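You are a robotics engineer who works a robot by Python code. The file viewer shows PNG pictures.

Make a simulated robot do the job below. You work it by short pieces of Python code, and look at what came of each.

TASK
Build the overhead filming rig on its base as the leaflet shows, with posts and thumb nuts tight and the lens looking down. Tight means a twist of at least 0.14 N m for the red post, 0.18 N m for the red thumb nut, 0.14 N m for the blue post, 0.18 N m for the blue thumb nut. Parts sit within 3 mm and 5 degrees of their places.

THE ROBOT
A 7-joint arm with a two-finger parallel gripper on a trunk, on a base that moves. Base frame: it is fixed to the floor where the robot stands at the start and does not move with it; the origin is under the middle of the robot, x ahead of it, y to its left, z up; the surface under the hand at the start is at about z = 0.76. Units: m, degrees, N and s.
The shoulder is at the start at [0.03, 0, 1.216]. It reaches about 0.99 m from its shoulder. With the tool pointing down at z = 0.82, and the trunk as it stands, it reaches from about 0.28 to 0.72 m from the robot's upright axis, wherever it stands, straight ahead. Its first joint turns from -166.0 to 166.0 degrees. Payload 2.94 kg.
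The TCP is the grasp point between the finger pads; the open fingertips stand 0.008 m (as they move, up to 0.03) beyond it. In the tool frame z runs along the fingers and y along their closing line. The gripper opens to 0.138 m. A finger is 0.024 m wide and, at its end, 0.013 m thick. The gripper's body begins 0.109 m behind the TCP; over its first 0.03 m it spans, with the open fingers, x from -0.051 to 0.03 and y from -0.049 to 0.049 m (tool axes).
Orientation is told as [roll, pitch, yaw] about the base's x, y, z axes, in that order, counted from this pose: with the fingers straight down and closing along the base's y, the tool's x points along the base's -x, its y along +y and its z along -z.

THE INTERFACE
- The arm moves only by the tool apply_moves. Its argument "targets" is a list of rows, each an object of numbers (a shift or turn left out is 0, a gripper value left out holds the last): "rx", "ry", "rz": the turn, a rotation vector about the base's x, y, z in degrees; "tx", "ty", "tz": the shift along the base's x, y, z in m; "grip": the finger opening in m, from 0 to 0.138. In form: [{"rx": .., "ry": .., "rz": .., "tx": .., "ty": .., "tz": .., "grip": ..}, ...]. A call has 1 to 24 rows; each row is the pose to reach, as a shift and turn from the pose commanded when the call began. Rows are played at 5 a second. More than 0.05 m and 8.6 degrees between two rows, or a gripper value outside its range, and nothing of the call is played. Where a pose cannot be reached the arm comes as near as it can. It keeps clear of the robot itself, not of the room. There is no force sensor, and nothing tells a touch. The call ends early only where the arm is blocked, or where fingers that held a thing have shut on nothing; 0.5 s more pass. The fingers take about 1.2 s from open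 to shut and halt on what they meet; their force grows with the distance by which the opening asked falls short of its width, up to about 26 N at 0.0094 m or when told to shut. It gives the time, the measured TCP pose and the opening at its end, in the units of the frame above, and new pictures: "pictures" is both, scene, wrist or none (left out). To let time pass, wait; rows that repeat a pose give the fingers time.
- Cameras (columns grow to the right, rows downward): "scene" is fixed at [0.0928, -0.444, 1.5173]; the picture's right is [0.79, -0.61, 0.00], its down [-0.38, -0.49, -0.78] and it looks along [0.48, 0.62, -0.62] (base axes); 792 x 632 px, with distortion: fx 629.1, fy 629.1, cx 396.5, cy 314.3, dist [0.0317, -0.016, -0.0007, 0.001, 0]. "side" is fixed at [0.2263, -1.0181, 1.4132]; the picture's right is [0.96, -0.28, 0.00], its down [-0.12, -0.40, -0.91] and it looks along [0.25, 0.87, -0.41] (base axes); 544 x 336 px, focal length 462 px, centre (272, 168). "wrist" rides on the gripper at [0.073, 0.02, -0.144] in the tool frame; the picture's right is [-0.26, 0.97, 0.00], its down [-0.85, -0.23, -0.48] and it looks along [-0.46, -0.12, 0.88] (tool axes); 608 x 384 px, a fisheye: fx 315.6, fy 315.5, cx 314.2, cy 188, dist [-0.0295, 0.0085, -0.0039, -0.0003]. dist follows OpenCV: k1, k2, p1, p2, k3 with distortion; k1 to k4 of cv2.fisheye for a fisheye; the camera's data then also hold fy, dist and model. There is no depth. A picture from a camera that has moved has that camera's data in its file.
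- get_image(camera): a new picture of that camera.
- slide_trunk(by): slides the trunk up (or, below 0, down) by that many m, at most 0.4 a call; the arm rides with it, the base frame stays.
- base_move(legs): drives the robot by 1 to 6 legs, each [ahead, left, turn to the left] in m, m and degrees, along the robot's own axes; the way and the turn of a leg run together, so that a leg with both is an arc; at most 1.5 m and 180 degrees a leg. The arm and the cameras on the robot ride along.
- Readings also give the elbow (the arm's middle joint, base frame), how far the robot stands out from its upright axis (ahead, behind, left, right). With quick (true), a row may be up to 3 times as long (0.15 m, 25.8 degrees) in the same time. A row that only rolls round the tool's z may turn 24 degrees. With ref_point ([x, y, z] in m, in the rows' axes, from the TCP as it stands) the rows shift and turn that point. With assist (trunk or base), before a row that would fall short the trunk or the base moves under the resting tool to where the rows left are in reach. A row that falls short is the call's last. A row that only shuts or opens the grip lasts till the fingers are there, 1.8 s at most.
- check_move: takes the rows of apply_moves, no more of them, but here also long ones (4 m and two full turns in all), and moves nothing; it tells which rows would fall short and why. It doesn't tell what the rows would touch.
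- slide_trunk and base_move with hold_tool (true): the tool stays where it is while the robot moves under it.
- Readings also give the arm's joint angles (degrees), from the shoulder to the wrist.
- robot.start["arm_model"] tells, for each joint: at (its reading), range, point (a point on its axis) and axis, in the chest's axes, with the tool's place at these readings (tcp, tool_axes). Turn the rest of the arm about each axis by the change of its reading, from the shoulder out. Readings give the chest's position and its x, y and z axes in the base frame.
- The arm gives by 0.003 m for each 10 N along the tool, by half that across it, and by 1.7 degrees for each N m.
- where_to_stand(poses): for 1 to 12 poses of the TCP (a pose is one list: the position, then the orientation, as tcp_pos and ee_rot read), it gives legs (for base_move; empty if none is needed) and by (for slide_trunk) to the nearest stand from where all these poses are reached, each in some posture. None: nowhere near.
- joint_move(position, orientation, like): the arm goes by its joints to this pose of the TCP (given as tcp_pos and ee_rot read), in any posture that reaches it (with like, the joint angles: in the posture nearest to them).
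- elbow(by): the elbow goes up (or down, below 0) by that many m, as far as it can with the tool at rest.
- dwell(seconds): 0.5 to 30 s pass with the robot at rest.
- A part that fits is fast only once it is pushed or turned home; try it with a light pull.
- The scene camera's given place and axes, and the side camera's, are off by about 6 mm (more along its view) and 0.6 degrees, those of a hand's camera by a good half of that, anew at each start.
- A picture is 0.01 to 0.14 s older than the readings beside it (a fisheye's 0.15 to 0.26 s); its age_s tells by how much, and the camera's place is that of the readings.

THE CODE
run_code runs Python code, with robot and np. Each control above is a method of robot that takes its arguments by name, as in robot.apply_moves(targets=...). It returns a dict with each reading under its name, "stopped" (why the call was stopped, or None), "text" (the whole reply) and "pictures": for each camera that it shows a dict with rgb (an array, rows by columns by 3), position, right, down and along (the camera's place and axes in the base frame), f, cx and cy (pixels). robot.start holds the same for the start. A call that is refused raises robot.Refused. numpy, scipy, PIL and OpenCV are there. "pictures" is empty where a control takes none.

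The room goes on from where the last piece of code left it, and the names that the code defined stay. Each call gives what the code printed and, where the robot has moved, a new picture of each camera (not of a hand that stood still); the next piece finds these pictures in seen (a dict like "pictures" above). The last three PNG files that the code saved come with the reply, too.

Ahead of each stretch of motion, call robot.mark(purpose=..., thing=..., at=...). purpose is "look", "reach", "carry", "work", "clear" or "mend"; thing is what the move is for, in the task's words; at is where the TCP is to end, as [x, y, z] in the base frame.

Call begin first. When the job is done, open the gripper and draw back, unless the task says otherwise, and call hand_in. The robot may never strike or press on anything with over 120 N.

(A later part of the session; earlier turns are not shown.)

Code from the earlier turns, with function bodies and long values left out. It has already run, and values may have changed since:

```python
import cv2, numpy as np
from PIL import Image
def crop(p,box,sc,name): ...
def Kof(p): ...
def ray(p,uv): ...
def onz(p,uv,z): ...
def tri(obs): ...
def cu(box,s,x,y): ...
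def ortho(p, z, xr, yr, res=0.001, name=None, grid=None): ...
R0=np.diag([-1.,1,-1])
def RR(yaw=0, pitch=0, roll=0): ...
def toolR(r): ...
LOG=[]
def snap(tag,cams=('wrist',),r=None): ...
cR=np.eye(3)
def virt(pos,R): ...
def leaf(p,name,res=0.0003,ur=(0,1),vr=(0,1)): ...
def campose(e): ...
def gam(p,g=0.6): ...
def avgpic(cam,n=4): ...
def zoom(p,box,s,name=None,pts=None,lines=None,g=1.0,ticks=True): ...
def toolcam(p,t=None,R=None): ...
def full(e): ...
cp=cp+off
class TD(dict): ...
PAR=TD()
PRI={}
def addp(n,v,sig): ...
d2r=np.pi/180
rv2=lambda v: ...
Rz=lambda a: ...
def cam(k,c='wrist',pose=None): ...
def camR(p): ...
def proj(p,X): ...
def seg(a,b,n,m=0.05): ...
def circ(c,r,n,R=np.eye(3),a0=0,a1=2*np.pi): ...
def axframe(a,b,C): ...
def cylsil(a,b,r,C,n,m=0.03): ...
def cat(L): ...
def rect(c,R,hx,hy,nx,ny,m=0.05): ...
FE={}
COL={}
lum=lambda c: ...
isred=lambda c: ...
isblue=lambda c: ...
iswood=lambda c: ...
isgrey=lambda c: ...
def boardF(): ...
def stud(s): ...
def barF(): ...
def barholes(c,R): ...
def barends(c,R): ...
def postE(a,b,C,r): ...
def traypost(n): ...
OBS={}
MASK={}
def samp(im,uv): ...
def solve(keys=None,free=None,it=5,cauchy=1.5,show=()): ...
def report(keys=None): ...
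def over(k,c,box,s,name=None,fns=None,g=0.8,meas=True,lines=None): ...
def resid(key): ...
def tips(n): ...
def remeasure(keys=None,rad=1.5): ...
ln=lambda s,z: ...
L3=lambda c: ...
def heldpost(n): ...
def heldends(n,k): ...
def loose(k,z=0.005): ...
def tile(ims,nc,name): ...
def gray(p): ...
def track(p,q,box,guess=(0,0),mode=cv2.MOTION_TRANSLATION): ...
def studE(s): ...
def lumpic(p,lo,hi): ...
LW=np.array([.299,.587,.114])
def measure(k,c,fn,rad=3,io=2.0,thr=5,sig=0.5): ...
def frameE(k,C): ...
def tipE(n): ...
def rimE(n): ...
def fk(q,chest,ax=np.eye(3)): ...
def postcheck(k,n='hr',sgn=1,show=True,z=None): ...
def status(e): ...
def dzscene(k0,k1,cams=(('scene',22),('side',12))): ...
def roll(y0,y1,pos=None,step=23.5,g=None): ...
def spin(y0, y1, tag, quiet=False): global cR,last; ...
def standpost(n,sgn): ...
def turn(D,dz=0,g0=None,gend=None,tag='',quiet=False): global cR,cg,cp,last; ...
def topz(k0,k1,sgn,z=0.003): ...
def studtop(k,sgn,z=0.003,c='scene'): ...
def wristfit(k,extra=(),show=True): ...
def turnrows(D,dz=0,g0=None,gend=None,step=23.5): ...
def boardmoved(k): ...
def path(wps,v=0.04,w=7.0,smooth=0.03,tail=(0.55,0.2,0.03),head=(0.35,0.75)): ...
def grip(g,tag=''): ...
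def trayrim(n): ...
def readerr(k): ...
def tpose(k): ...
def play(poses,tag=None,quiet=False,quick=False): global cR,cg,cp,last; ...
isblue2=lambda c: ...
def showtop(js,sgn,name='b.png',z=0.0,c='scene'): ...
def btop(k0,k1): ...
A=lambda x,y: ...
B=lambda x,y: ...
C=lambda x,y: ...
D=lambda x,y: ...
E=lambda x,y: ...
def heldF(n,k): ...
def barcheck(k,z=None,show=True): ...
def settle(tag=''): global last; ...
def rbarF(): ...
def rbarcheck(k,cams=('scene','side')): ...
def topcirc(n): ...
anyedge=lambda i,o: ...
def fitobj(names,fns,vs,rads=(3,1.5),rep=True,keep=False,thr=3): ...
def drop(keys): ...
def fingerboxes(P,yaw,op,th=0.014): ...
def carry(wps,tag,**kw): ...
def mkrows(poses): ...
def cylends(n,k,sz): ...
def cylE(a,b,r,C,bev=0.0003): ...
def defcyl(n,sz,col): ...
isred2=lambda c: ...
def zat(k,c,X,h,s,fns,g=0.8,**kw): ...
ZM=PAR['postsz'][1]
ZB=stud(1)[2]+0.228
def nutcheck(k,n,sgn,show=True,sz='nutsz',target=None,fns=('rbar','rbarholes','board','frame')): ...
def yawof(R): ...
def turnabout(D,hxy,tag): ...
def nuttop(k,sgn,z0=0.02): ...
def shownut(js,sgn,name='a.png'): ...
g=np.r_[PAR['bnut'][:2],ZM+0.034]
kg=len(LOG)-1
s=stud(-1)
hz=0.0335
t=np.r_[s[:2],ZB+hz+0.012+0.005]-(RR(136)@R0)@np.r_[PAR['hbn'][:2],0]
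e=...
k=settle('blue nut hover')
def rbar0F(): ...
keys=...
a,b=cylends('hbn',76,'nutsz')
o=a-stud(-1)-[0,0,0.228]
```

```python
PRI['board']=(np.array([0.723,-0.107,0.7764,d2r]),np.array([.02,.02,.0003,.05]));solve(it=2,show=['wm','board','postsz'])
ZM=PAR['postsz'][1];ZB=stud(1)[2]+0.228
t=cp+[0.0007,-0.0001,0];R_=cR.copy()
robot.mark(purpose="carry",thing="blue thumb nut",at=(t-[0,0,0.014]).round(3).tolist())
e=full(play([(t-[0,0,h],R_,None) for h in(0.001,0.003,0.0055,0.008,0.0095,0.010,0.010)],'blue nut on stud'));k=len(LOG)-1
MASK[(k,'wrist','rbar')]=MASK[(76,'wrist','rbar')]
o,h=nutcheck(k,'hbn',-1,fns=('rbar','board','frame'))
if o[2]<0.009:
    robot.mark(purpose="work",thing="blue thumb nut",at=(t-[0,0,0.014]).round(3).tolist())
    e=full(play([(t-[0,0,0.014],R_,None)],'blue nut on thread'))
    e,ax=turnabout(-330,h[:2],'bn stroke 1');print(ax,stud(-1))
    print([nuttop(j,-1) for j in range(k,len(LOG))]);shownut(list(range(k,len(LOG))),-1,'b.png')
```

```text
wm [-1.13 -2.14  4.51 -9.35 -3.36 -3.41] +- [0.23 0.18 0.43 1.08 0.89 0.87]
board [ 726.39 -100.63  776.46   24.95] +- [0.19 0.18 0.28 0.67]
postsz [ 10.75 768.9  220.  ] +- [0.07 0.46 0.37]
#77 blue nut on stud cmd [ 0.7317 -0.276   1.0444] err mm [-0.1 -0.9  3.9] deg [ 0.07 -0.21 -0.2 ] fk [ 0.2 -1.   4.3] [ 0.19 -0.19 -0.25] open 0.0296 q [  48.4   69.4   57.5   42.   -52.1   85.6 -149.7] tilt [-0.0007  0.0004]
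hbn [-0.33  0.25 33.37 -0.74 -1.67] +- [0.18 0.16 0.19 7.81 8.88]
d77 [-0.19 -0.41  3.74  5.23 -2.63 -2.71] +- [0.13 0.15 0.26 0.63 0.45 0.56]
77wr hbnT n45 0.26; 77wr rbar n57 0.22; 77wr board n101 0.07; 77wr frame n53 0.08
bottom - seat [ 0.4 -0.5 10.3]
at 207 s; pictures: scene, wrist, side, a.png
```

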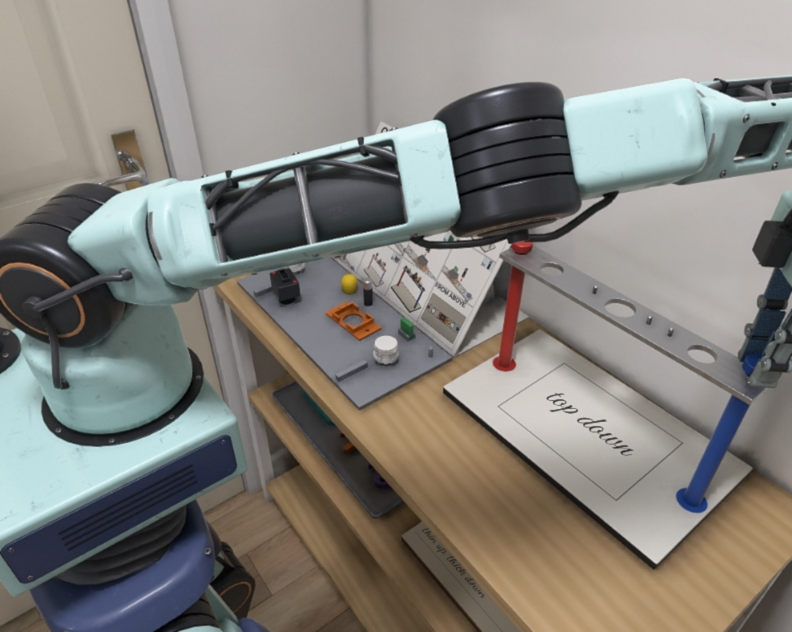

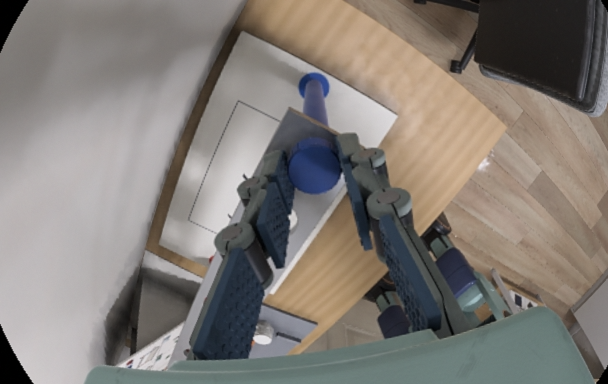

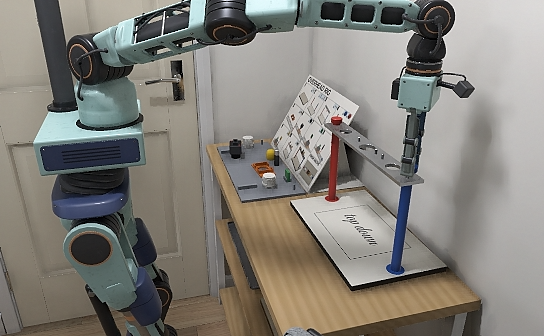

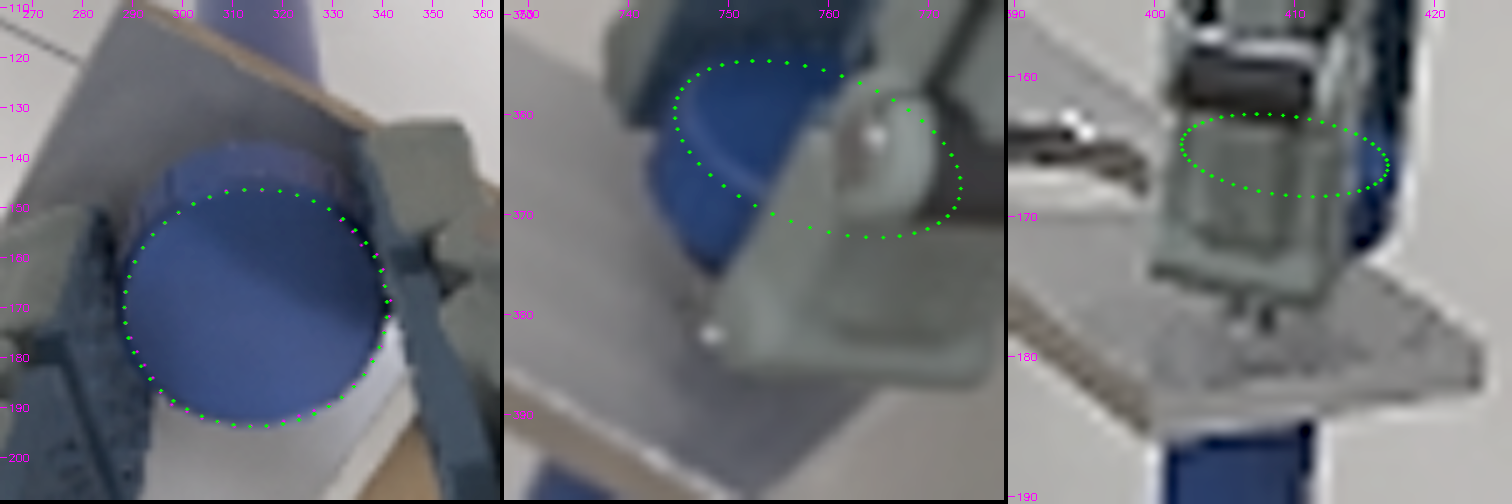

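```python
t=cp+[-0.0005,0.0006,0]
ps=[(cp+[0,0,0.005],RR(136),None),(t+[0,0,0.0055],RR(136),None),(t+[0,0,0.0035],RR(131),None),(t+[0,0,0.002],RR(124),None),(t+[0,0,0.0005],RR(118),None),(t+[0,0,0.0005],RR(118),None),(t+[0,0,0.0005],RR(118),None)]
e=full(play(ps,'blue nut on stud'));k=len(LOG)-1
o,h=nutcheck(k,'hbn',-1,fns=('rbar','board','frame'))
```

```text
#78 blue nut on stud cmd [ 0.7312 -0.2754  1.0449] err mm [-0.5  0.3 -0.4] deg [0.18 0.09 0.  ] fk [-0.3 -0.7  0.4] [ 0.22  0.07 -0.06] open 0.0296 q [  47.9   68.7   54.7   42.4  -49.6   84.7 -132.3] tilt [-0.0002  0.0001]
hbn [-0.25  0.26 33.38 -3.83 -1.46] +- [0.18 0.16 0.19 7.99 8.96]
d78 [-0.48 -0.02 -0.89  2.11 -1.44  0.57] +- [0.12 0.14 0.29 0.64 0.58 0.69]
78wr hbnT n41 0.36; 78wr rbar n40 0.21; 78wr board n94 0.09; 78wr frame n29 0.16
bottom - seat [-0.4  0.4  6.2]
at 209 s; pictures: scene, wrist, side, a.png
```

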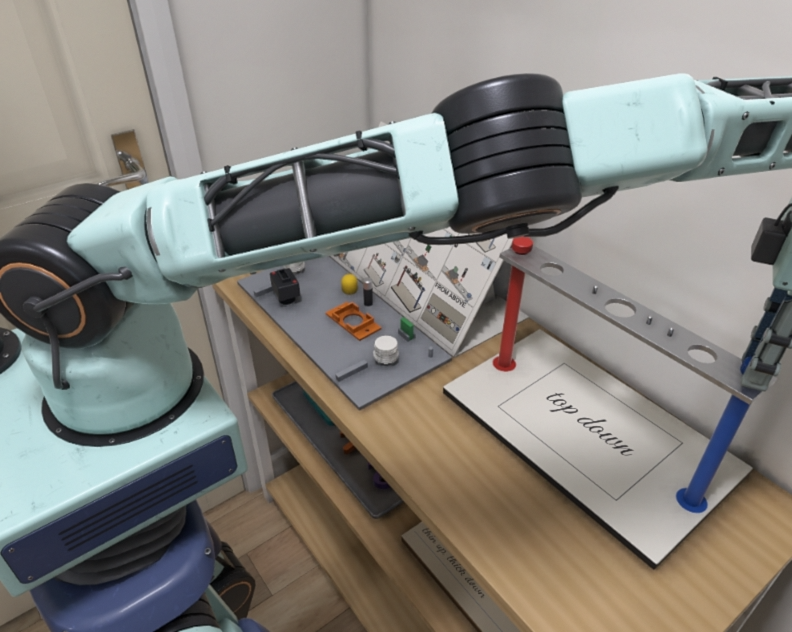

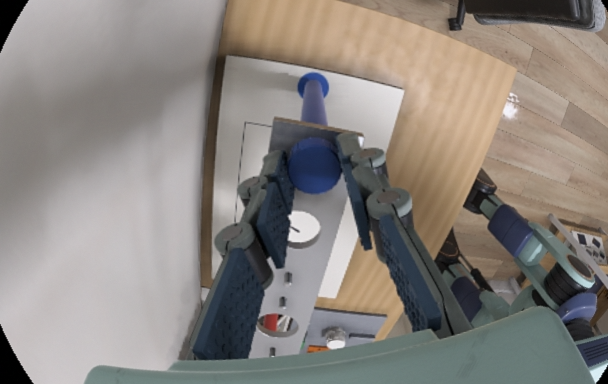

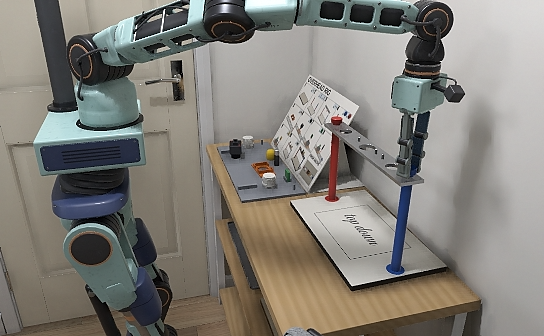

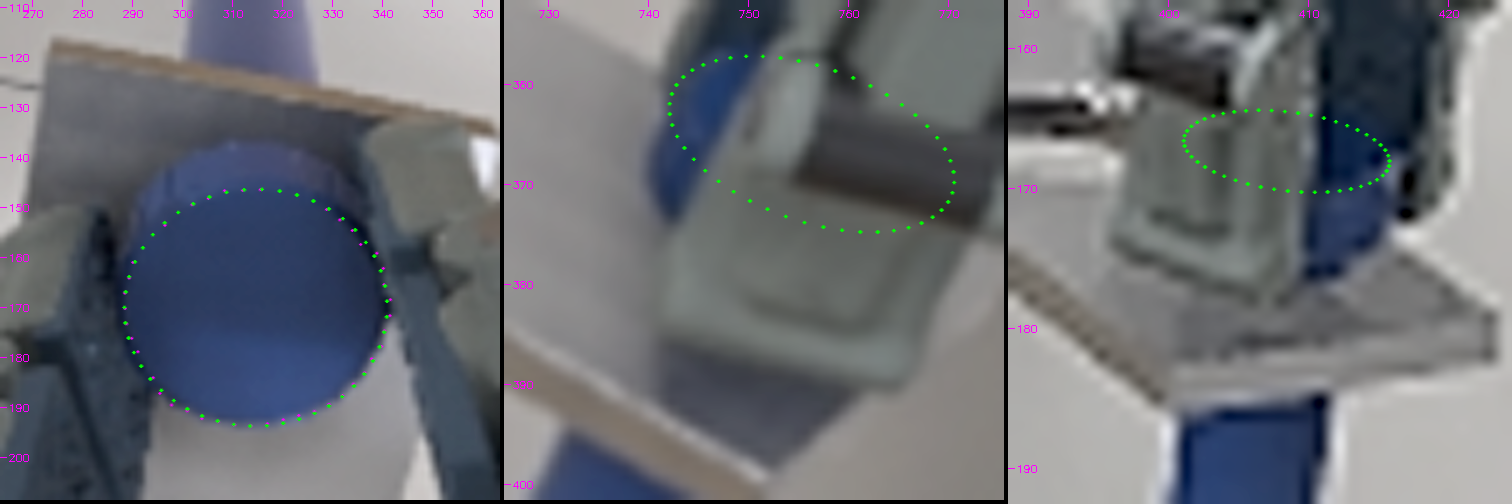

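```python
robot.mark(purpose="work",thing="blue thumb nut",at=[0.731,-0.2756,1.038])
play([(np.array([0.7312,-0.2757,1.0405]),cR,None)],quiet=False)
e=turn(-314,0,tag='bn stroke 1');k1=len(LOG)-1
e=turn(336,-0.001,g0=0.042,tag='rewind')
e=turn(-336,-0.001,g0=0.0,tag='bn stroke 2');k=len(LOG)-1
print([nuttop(j,-1) for j in range(k1,k+1)]);shownut(list(range(k1,k+1)),-1)
```

```text
#79  cmd [ 0.7312 -0.2757  1.0405] err mm [-0.4  0.7  2.9] deg [0.04 0.14 0.  ] fk [-0.2  0.1  2.7] [0.05 0.21 0.03] open 0.0296 q [  47.8   68.8   54.5   42.6  -49.7   84.5 -132.2] tilt [-0.0006  0.0004]
#80 bn stroke 1 cmd [ 0.7312 -0.2757  1.0405] err mm [-1.2 -1.   0.5] deg [ 0.06  0.19 -0.1 ] fk [-0.3  0.1  1.6] [-0.01  0.2  -0.01] open 0.0296 q [ 35.3  61.2  12.9  42.8 -11.7  77.1 169.7] tilt [-0.0006  0.0001]
#81 rewind cmd [ 0.7312 -0.2757  1.0395] err mm [ 1.   0.5 -1. ] deg [ 0.06  0.08 -0.  ] fk [ 0.5  0.5 -0.2] [-0.01  0.12  0.13] open 0.0414 q [  48.4   69.7   57.1   42.9  -52.3   84.8 -153.5] tilt [0. 0.]
#82 bn stroke 2 cmd [ 0.7312 -0.2757  1.0385] err mm [ 0.6  0.  -0.3] deg [0.05 0.19 0.3 ] fk [-0.5 -0.2 -0.8] [0.   0.11 0.3 ] open 0.0296 q [ 34.9  61.1  11.5  43.3 -10.4  76.4 168.9] tilt [ 0.0003 -0.0002]
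[20.91, 20.69, 19.75]
at 222 s; pictures: scene, wrist, side, a.png
```

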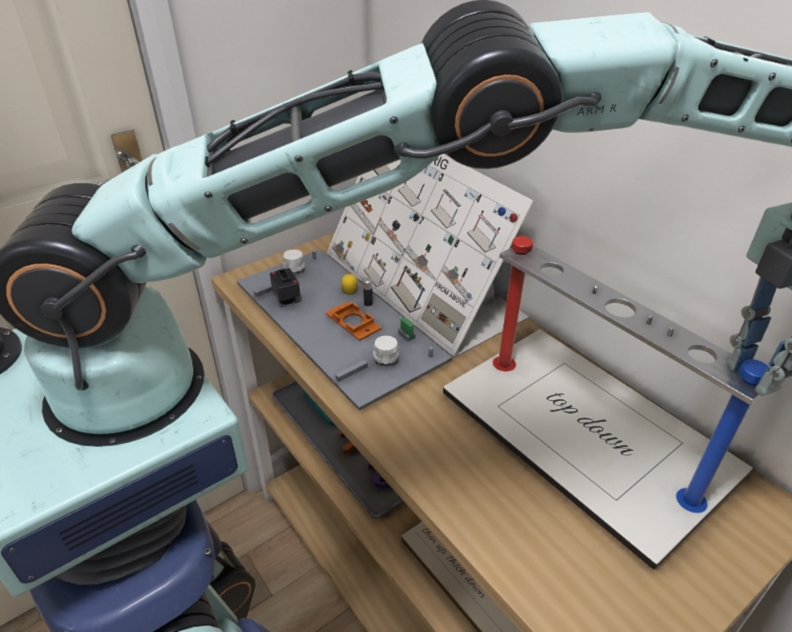

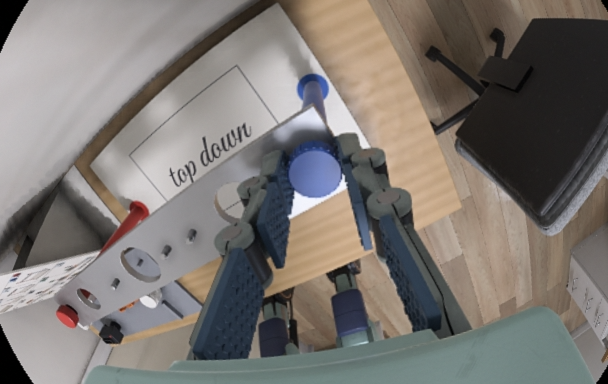

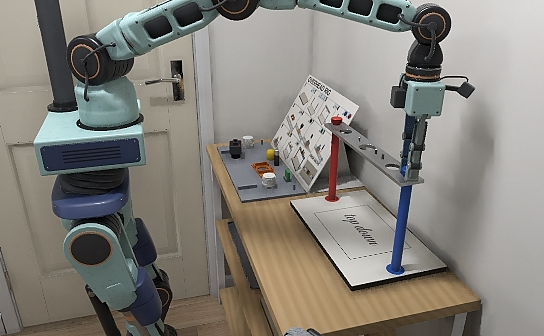

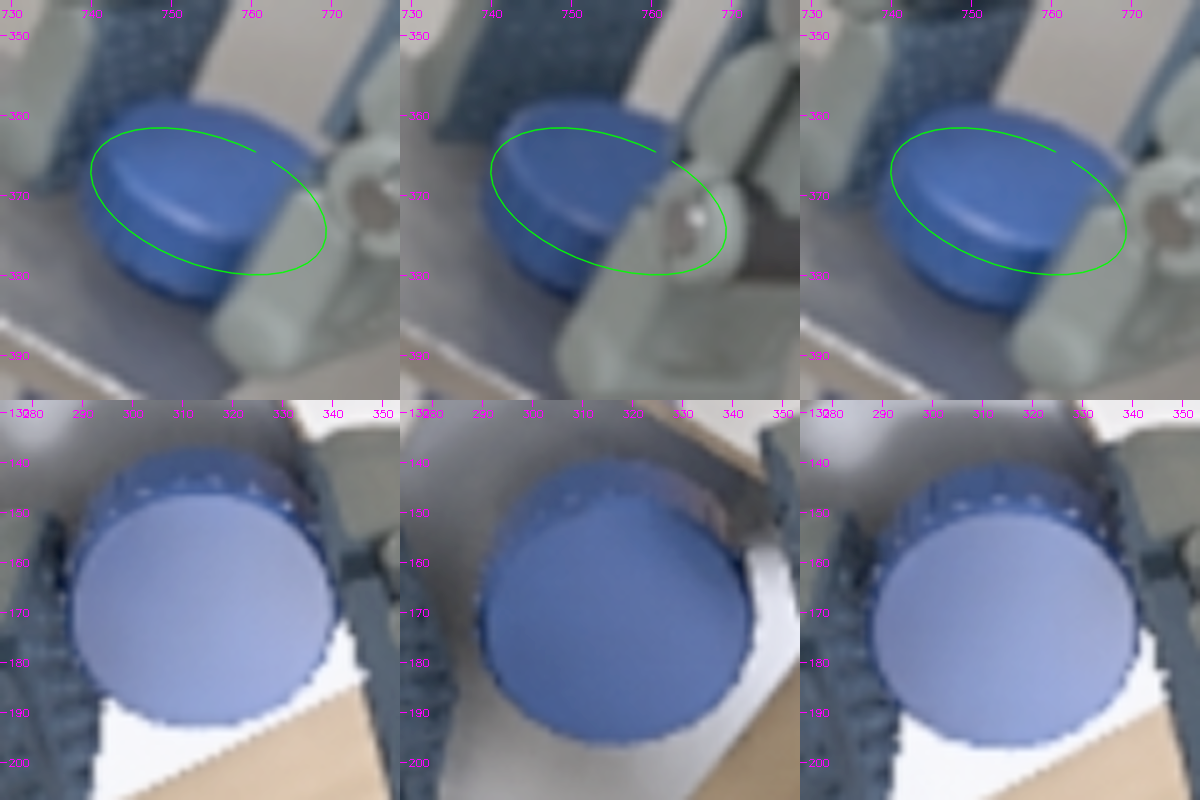

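```python
for i in(3,4):
    e=turn(336,0.001,g0=0.042,tag='rewind')
    e=turn(-336,-0.001,g0=0.0,tag='bn stroke %d'%i)
e=turn(300,0.0,g0=0.042,tag='rewind')
e=turn(-225,-0.0004,g0=0.0,tag='bn stroke 5');k=len(LOG)-1
print([nuttop(j,-1) for j in range(k1,k+1)]);shownut([82,84,86,88],-1)
```

```text
#83 rewind cmd [ 0.7312 -0.2757  1.0395] err mm [ 0.  -0.8 -0.1] deg [-0.09  0.21 -0.2 ] fk [-0.3  0.2 -0.4] [-0.02  0.14 -0.13] open 0.0415 q [  49.    70.3   59.2   43.2  -54.3   85.3 -152.7] tilt [0. 0.]
#84 bn stroke 3 cmd [ 0.7312 -0.2757  1.0385] err mm [-0.8  0.5 -0.5] deg [-0.29  0.08  0.1 ] fk [-0.2  1.1  0.4] [-0.18  0.02  0.1 ] open 0.03 q [ 35.2  60.8  12.6  43.9 -11.5  76.1 169.7] tilt [ 0.     -0.0003]
#85 rewind cmd [ 0.7312 -0.2757  1.0395] err mm [0.7 0.2 0.6] deg [-0.01  0.14  0.2 ] fk [-0.5  0.5 -0.2] [0.03 0.13 0.21] open 0.0417 q [  48.7   69.7   57.5   43.3  -52.6   84.8 -153.4] tilt [0. 0.]
#86 bn stroke 4 cmd [ 0.7312 -0.2757  1.0385] err mm [-0.2 -0.2 -0.5] deg [0.05 0.19 0.1 ] fk [-0.5 -0.   0.1] [-0.    0.14  0.12] open 0.0297 q [ 35.3  61.2  12.7  43.2 -11.5  76.6 169.5] tilt [-0.0001 -0.0001]
#87 rewind cmd [ 0.7312 -0.2757  1.0385] err mm [ 0.5 -0.9  1.4] deg [0.  0.  0.3] fk [ 0.1 -0.4  0.2] [0.12 0.02 0.17] open 0.0425 q [  47.8   68.7   53.5   43.   -48.8   83.6 -118.5] tilt [0. 0.]
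#88 bn stroke 5 cmd [ 0.7312 -0.2757  1.0381] err mm [-0.2  1.5 -0.7] deg [-0.09  0.05  0.4 ] fk [-0.3  1.8 -1.5] [0.08 0.12 0.26] open 0.0292 q [ 39.9  62.6  25.9  43.8 -23.4  77.4  98.9] tilt [0.0002 0.0001]
[20.91, 20.69, 19.75, 19.12, 18.43, 18.11, 17.39, 9.67, 16.87]
at 247 s; pictures: scene, wrist, side, a.png
```

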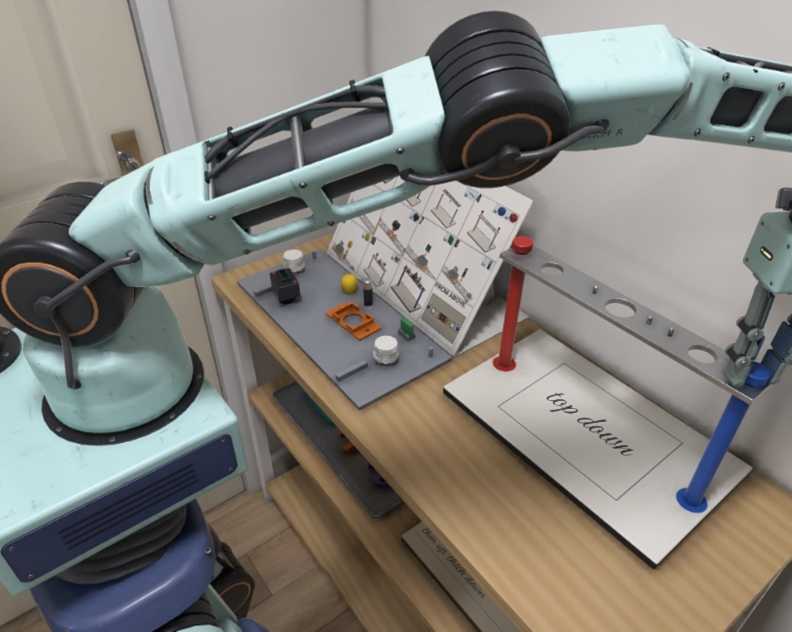

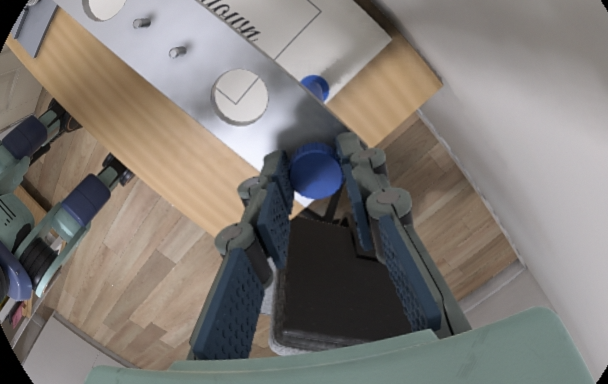

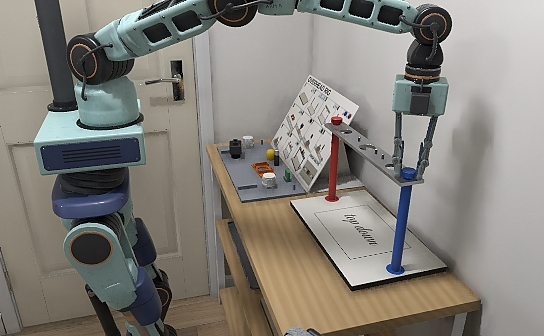

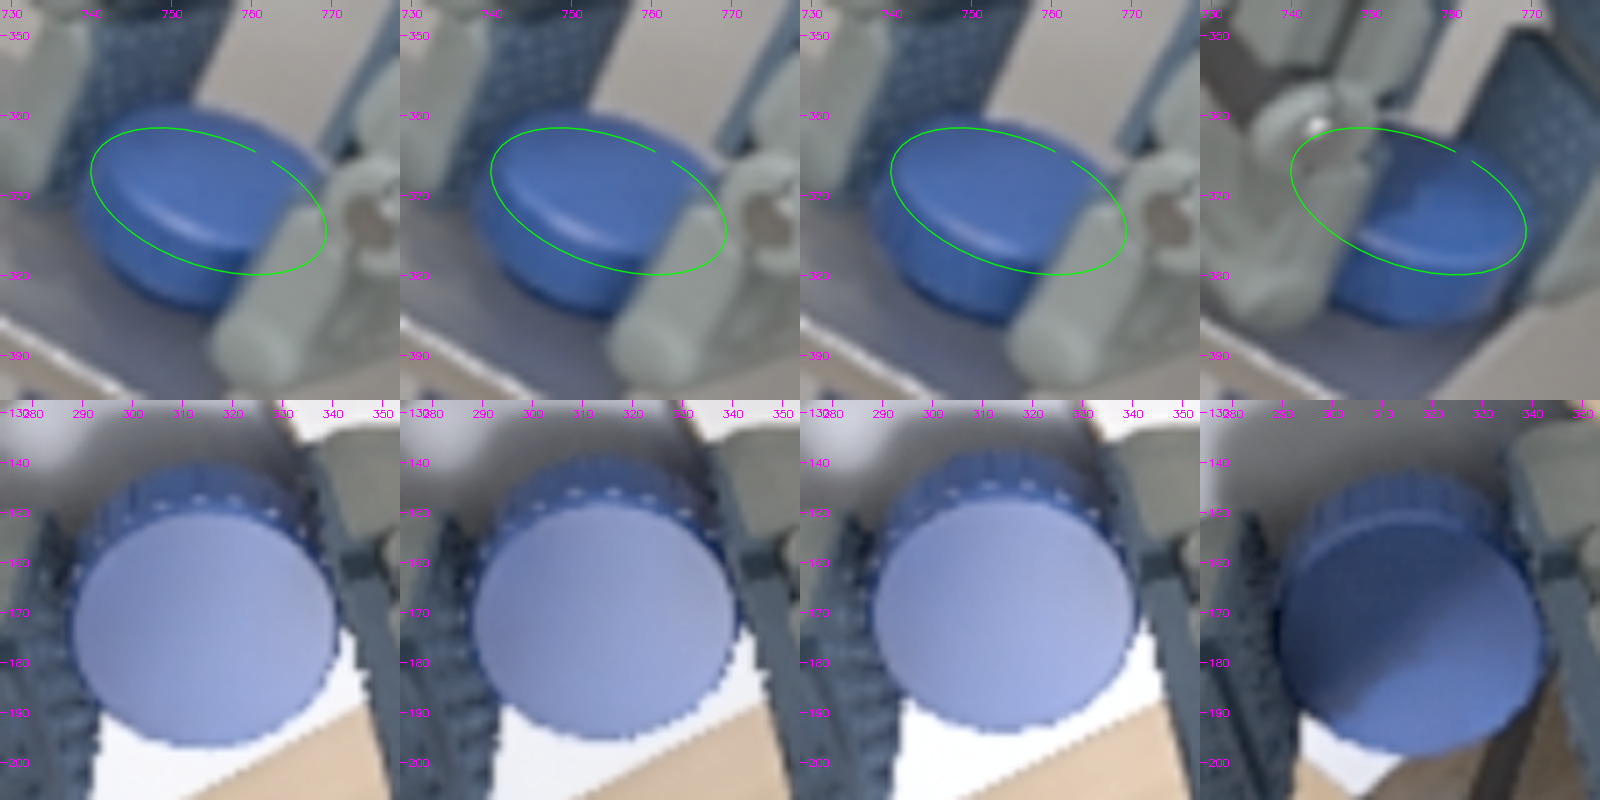

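```python
e=turn(-52,0,tag='firm')
e=turn(-7.5,0,tag='firm');k=len(LOG)-1
print([nuttop(j,-1) for j in range(86,k+1)]);shownut([86,88,89,90],-1)
def knurl(j):
    p=cam(j,pose=(np.zeros(3),np.eye(3)))
    addp('d%d'%j,np.zeros(6),1e-6);addp('hbn',[0,0,0.0335,0,0],[.003,.002,.0001,1e-4,1e-4]);drop(fitobj(['hbn'],['hbnT'],[(j,'wrist')],rads=(5,3,1.5),rep=False));h=PAR['hbn']
    a=np.arange(-60,60,0.25)*d2r;rr=np.linspace(0.013,0.017,30)
    X=np.array([[h[0]+r*np.cos(t),h[1]+r*np.sin(t),0.0165] for r in rr for t in a]);u=proj(p,X)
    return samp(p['rgb'].astype(float),u).reshape(len(rr),len(a),3)
ims=[knurl(j) for j in(89,90)]
Image.fromarray(cv2.resize(np.vstack(ims).clip(0,255).astype(np.uint8),None,fx=3,fy=5)).save('b.png')
```

```text
#89 firm cmd [ 0.7312 -0.2757  1.0381] err mm [ 0.3 -0.3 -1.5] deg [0.09 0.11 0.3 ] fk [-0.9  0.6 -0.6] [0.04 0.19 0.28] open 0.0302 q [ 36.4  61.4  15.7  43.6 -14.2  76.5 147.4] tilt [ 0.0005 -0.0003]
#90 firm cmd [ 0.7312 -0.2757  1.0381] err mm [-0.1 -0.2 -1.6] deg [0.  0.2 0.5] fk [-1.2  0.  -0.4] [-0.04  0.17  0.28] open 0.0291 q [ 35.9  61.2  14.2  43.7 -12.9  76.3 154.4] tilt [ 0.0006 -0.0003]
[17.39, 9.67, 16.87, 16.91, 16.97]
hbn [-1.55 -0.15 33.49  0.   -0.  ] +- [0.08 0.08 0.1  0.1  0.1 ]
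hbn [-1.16 -0.14 33.5  -0.   -0.  ] +- [0.08 0.08 0.1  0.1  0.1 ]
at 250 s; pictures: scene, wrist, side, a.png, b.png
```

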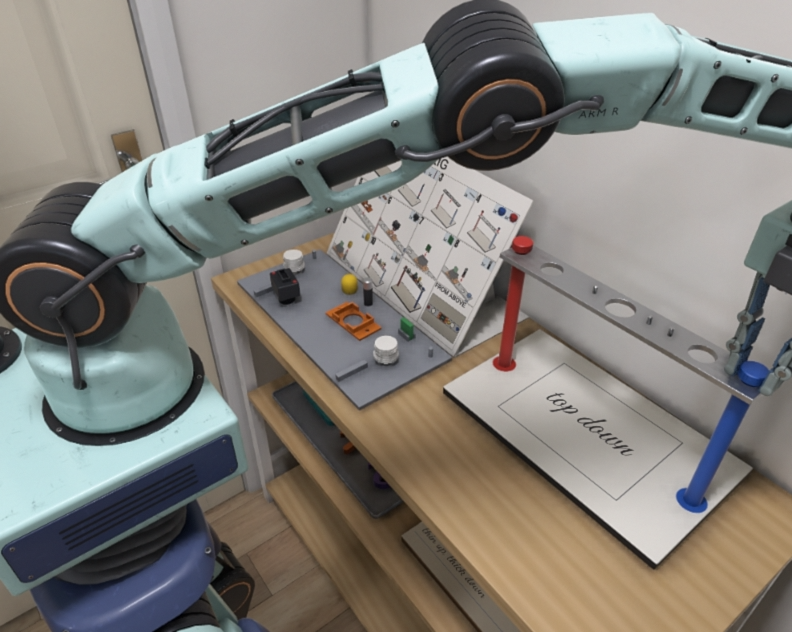

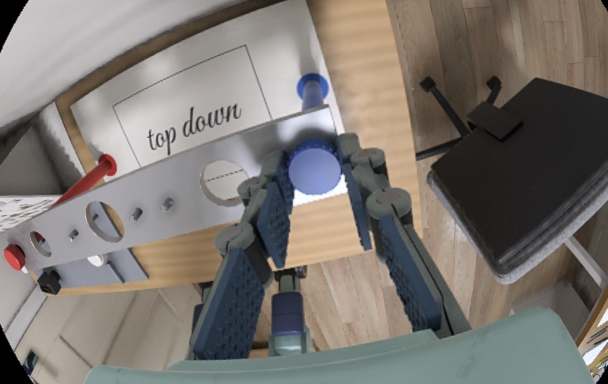

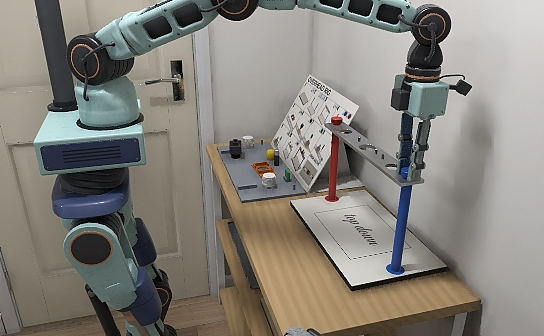

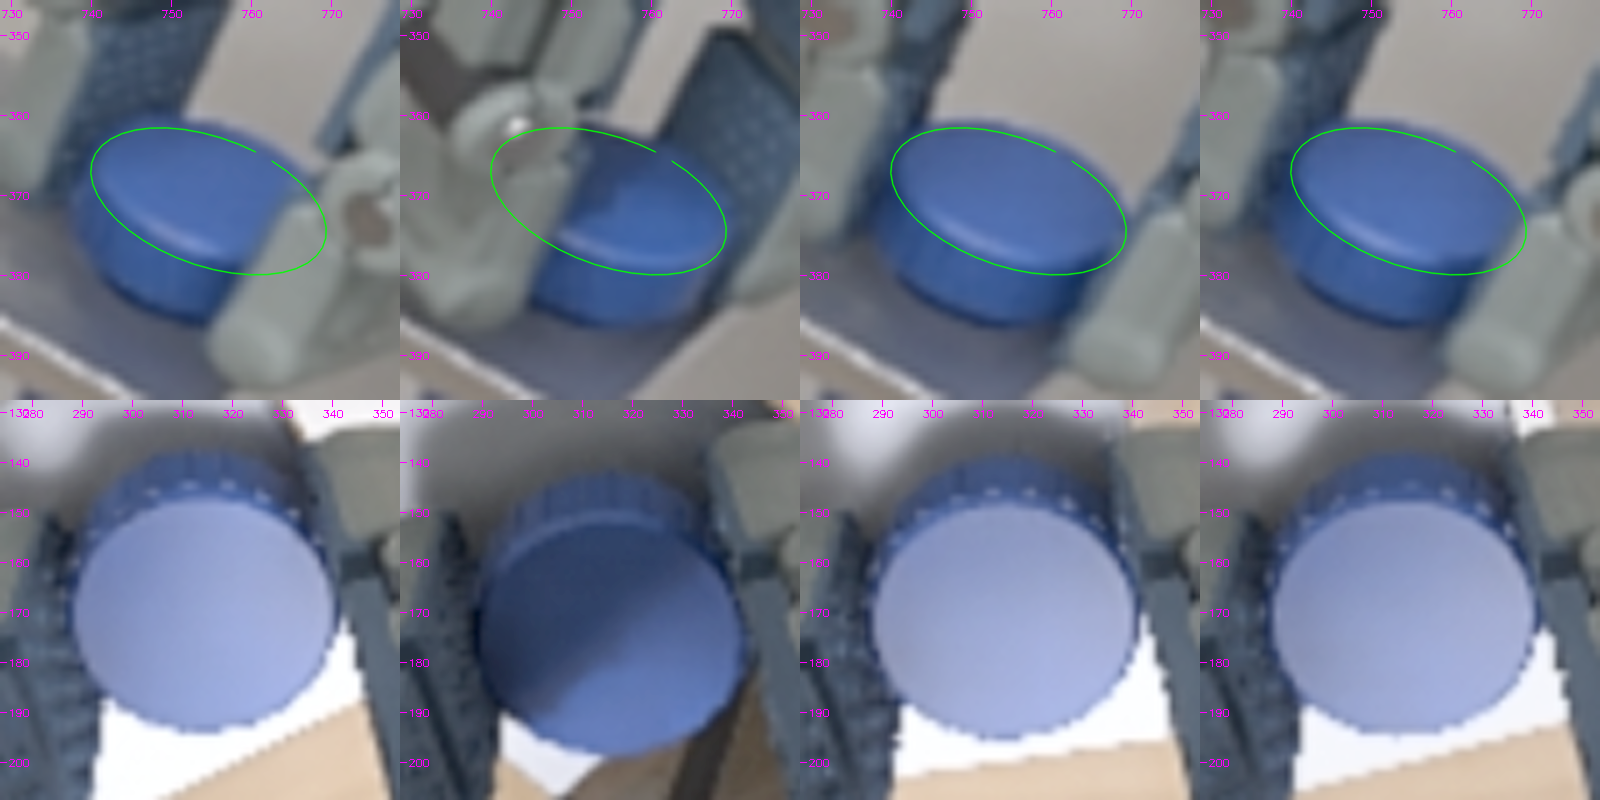

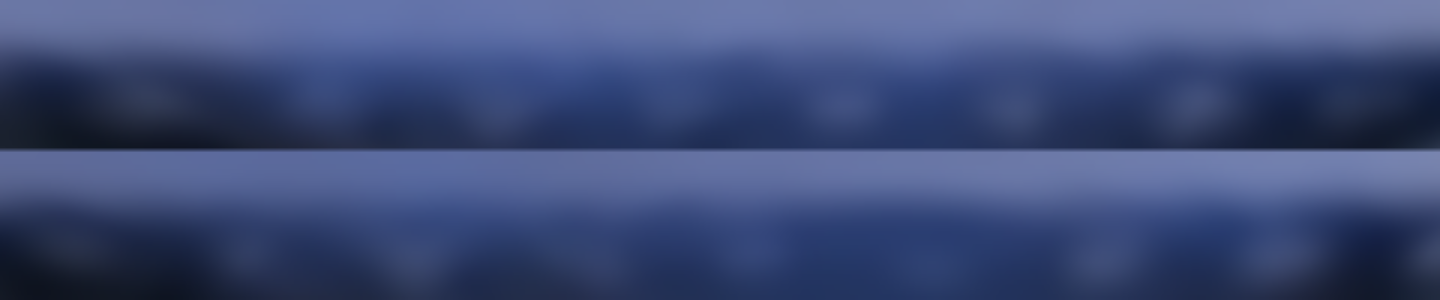

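```python
robot.mark(purpose="clear",thing="blue thumb nut",at=[0.731,-0.276,1.09])
e=grip(0.045,'blue nut released');k=len(LOG)-1
LOG[k]['scene']=avgpic('scene',6);LOG[k]['side']=avgpic('side',6)
isor=lambda c:(c[...,0]>1.25*c[...,1])&(c[...,1]>1.2*c[...,2])&(c[...,0]>1.75*c[...,2])
addp('cr',[0.5843,0.3338,0.067],[.002,.002,.02]);addp('crsz',[0.026,0.052,0.003,0.0425,0.0033,0.018,0.0225,0.0295,0.015,0.0028,0.014],[.001]*10+[.003])
def crF(): h=PAR['cr'];return np.r_[h[:2],ZM],Rz(h[2])
def cradleE(c,R,part):
    hx,hy,th,py,pr,cr_,ix,iy,H,w,gp=PAR['crsz'];z=R[:,2]
    if part=='P': return cat([seg(c+R@[s*hx,s*(iy+w+.002),th],c+R@[s*hx,s*hy,th],5) for s in(1,-1)]+[seg(c+R@[s*hx,-s*hy,th],c+R@[s*hx,-s*(iy+w+.002),th],5) for s in(1,-1)]+[seg(c+R@[s*hx,s*hy,th],c+R@[-s*hx,s*hy,th],14) for s in(1,-1)])
    if part=='H': return cat([circ(c+z*th,cr_,40,R)]+[circ(c+R@[0,s*py,th],pr,16,R) for s in(1,-1)])
    if part=='W':
        L=[]
        for a,b in((ix,iy),(ix+w,iy+w)):
            for s in(1,-1): L+=[seg(c+R@[s*a,s*gp,H],c+R@[s*a,s*b,H],5,.1),seg(c+R@[s*a,s*b,H],c+R@[-s*a,s*b,H],12),seg(c+R@[-s*a,s*b,H],c+R@[-s*a,s*gp,H],5,.1)]
        for s in(1,-1):
            for q in(1,-1): L.append(seg(c+R@[q*ix,s*gp,H],c+R@[q*(ix+w),s*gp,H],2,.35))
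        return cat(L)
for part in 'PHW':
    FE['cr'+part]=(lambda part:lambda k,C:cradleE(*crF(),part))(part)
COL['crP']=lambda i,o:isor(i)&(np.abs(i@LW-o@LW)>6);COL['crH']=lambda i,o:isor(o)&(np.abs(i@LW-o@LW)>6);COL['crW']=lambda i,o:(isor(o)|isor(i))&(np.abs(i@LW-o@LW)>6)
drop(fitobj(['cr','crsz','d56','d43','d74','d5'],['crP','crH','crW'],[(56,'wrist'),(43,'wrist'),(74,'wrist'),(22,'wrist'),(1,'wrist'),(72,'wrist'),(k,'scene'),(k,'side')],rads=(3,2,1.5)))
tile([over(56,'wrist',(165,0,300,160),6,None,['crP','crH','crW'],g=.6),over(43,'wrist',(380,85,500,245),6,None,['crP','crH','crW'],g=.6)],2,'a.png')
over(k,'scene',(315,295,390,345),16,'b.png',['crP','crH','crW']);
```

```text
#91 blue nut released cmd [ 0.7312 -0.2757  1.0381] err mm [ 1.2 -1.2  2.2] deg [-0.1 -0.1 -0. ] fk [-0.2 -0.4  2.4] [-0.08 -0.07  0.01] open 0.0452 q [ 35.9  61.1  14.2  43.5 -12.8  76.4 154.6] tilt [0. 0.]
cr [583.93 333.24  71.22] +- [0.06 0.08 1.11]
crsz [25.6  51.78  4.95 41.65  3.64 18.97 22.23 30.3  14.24  2.19 14.77] +- [0.07 0.08 0.1  0.09 0.05 0.05 0.05 0.06 0.1  0.06 0.18]
d56 [-0.36  0.17  0.23 -1.01 -0.9  -0.52] +- [0.11 0.13 0.26 1.5  1.5  1.21]
d43 [-0.24 -1.55 -1.87  2.05 -2.38 -0.25] +- [0.15 0.21 0.3  1.44 1.48 1.3 ]
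d74 [ 0.77 -0.65 -0.42 -1.88 -2.99 -0.75] +- [0.15 0.33 0.34 1.43 1.55 1.36]
56wr crP n22 0.12; 56wr crH n56 0.24; 56wr crW n65 0.50; 43wr crP n22 0.44; 43wr crH n29 0.87; 43wr crW n45 0.22; 74wr crP n10 0.65; 74wr crH n15 0.32; 74wr crW n30 0.19; 22wr crP n37 0.08; 22wr crH n59 0.21; 22wr crW n94 0.73; 1wr crP n28 0.22; 1wr crH n52 0.28; 1wr crW n92 0.59; 72wr crP n26 0.37; 72wr crH n65 0.33; 72wr crW n86 0.50; 91sc crP n28 0.07; 91sc crH n56 0.25; 91sc crW n94 0.44; 91si crP n30 0.32; 91si crH n45 0.25; 91si crW n87 0.26
at 251 s; pictures: scene, wrist, side, a.png, b.png
```

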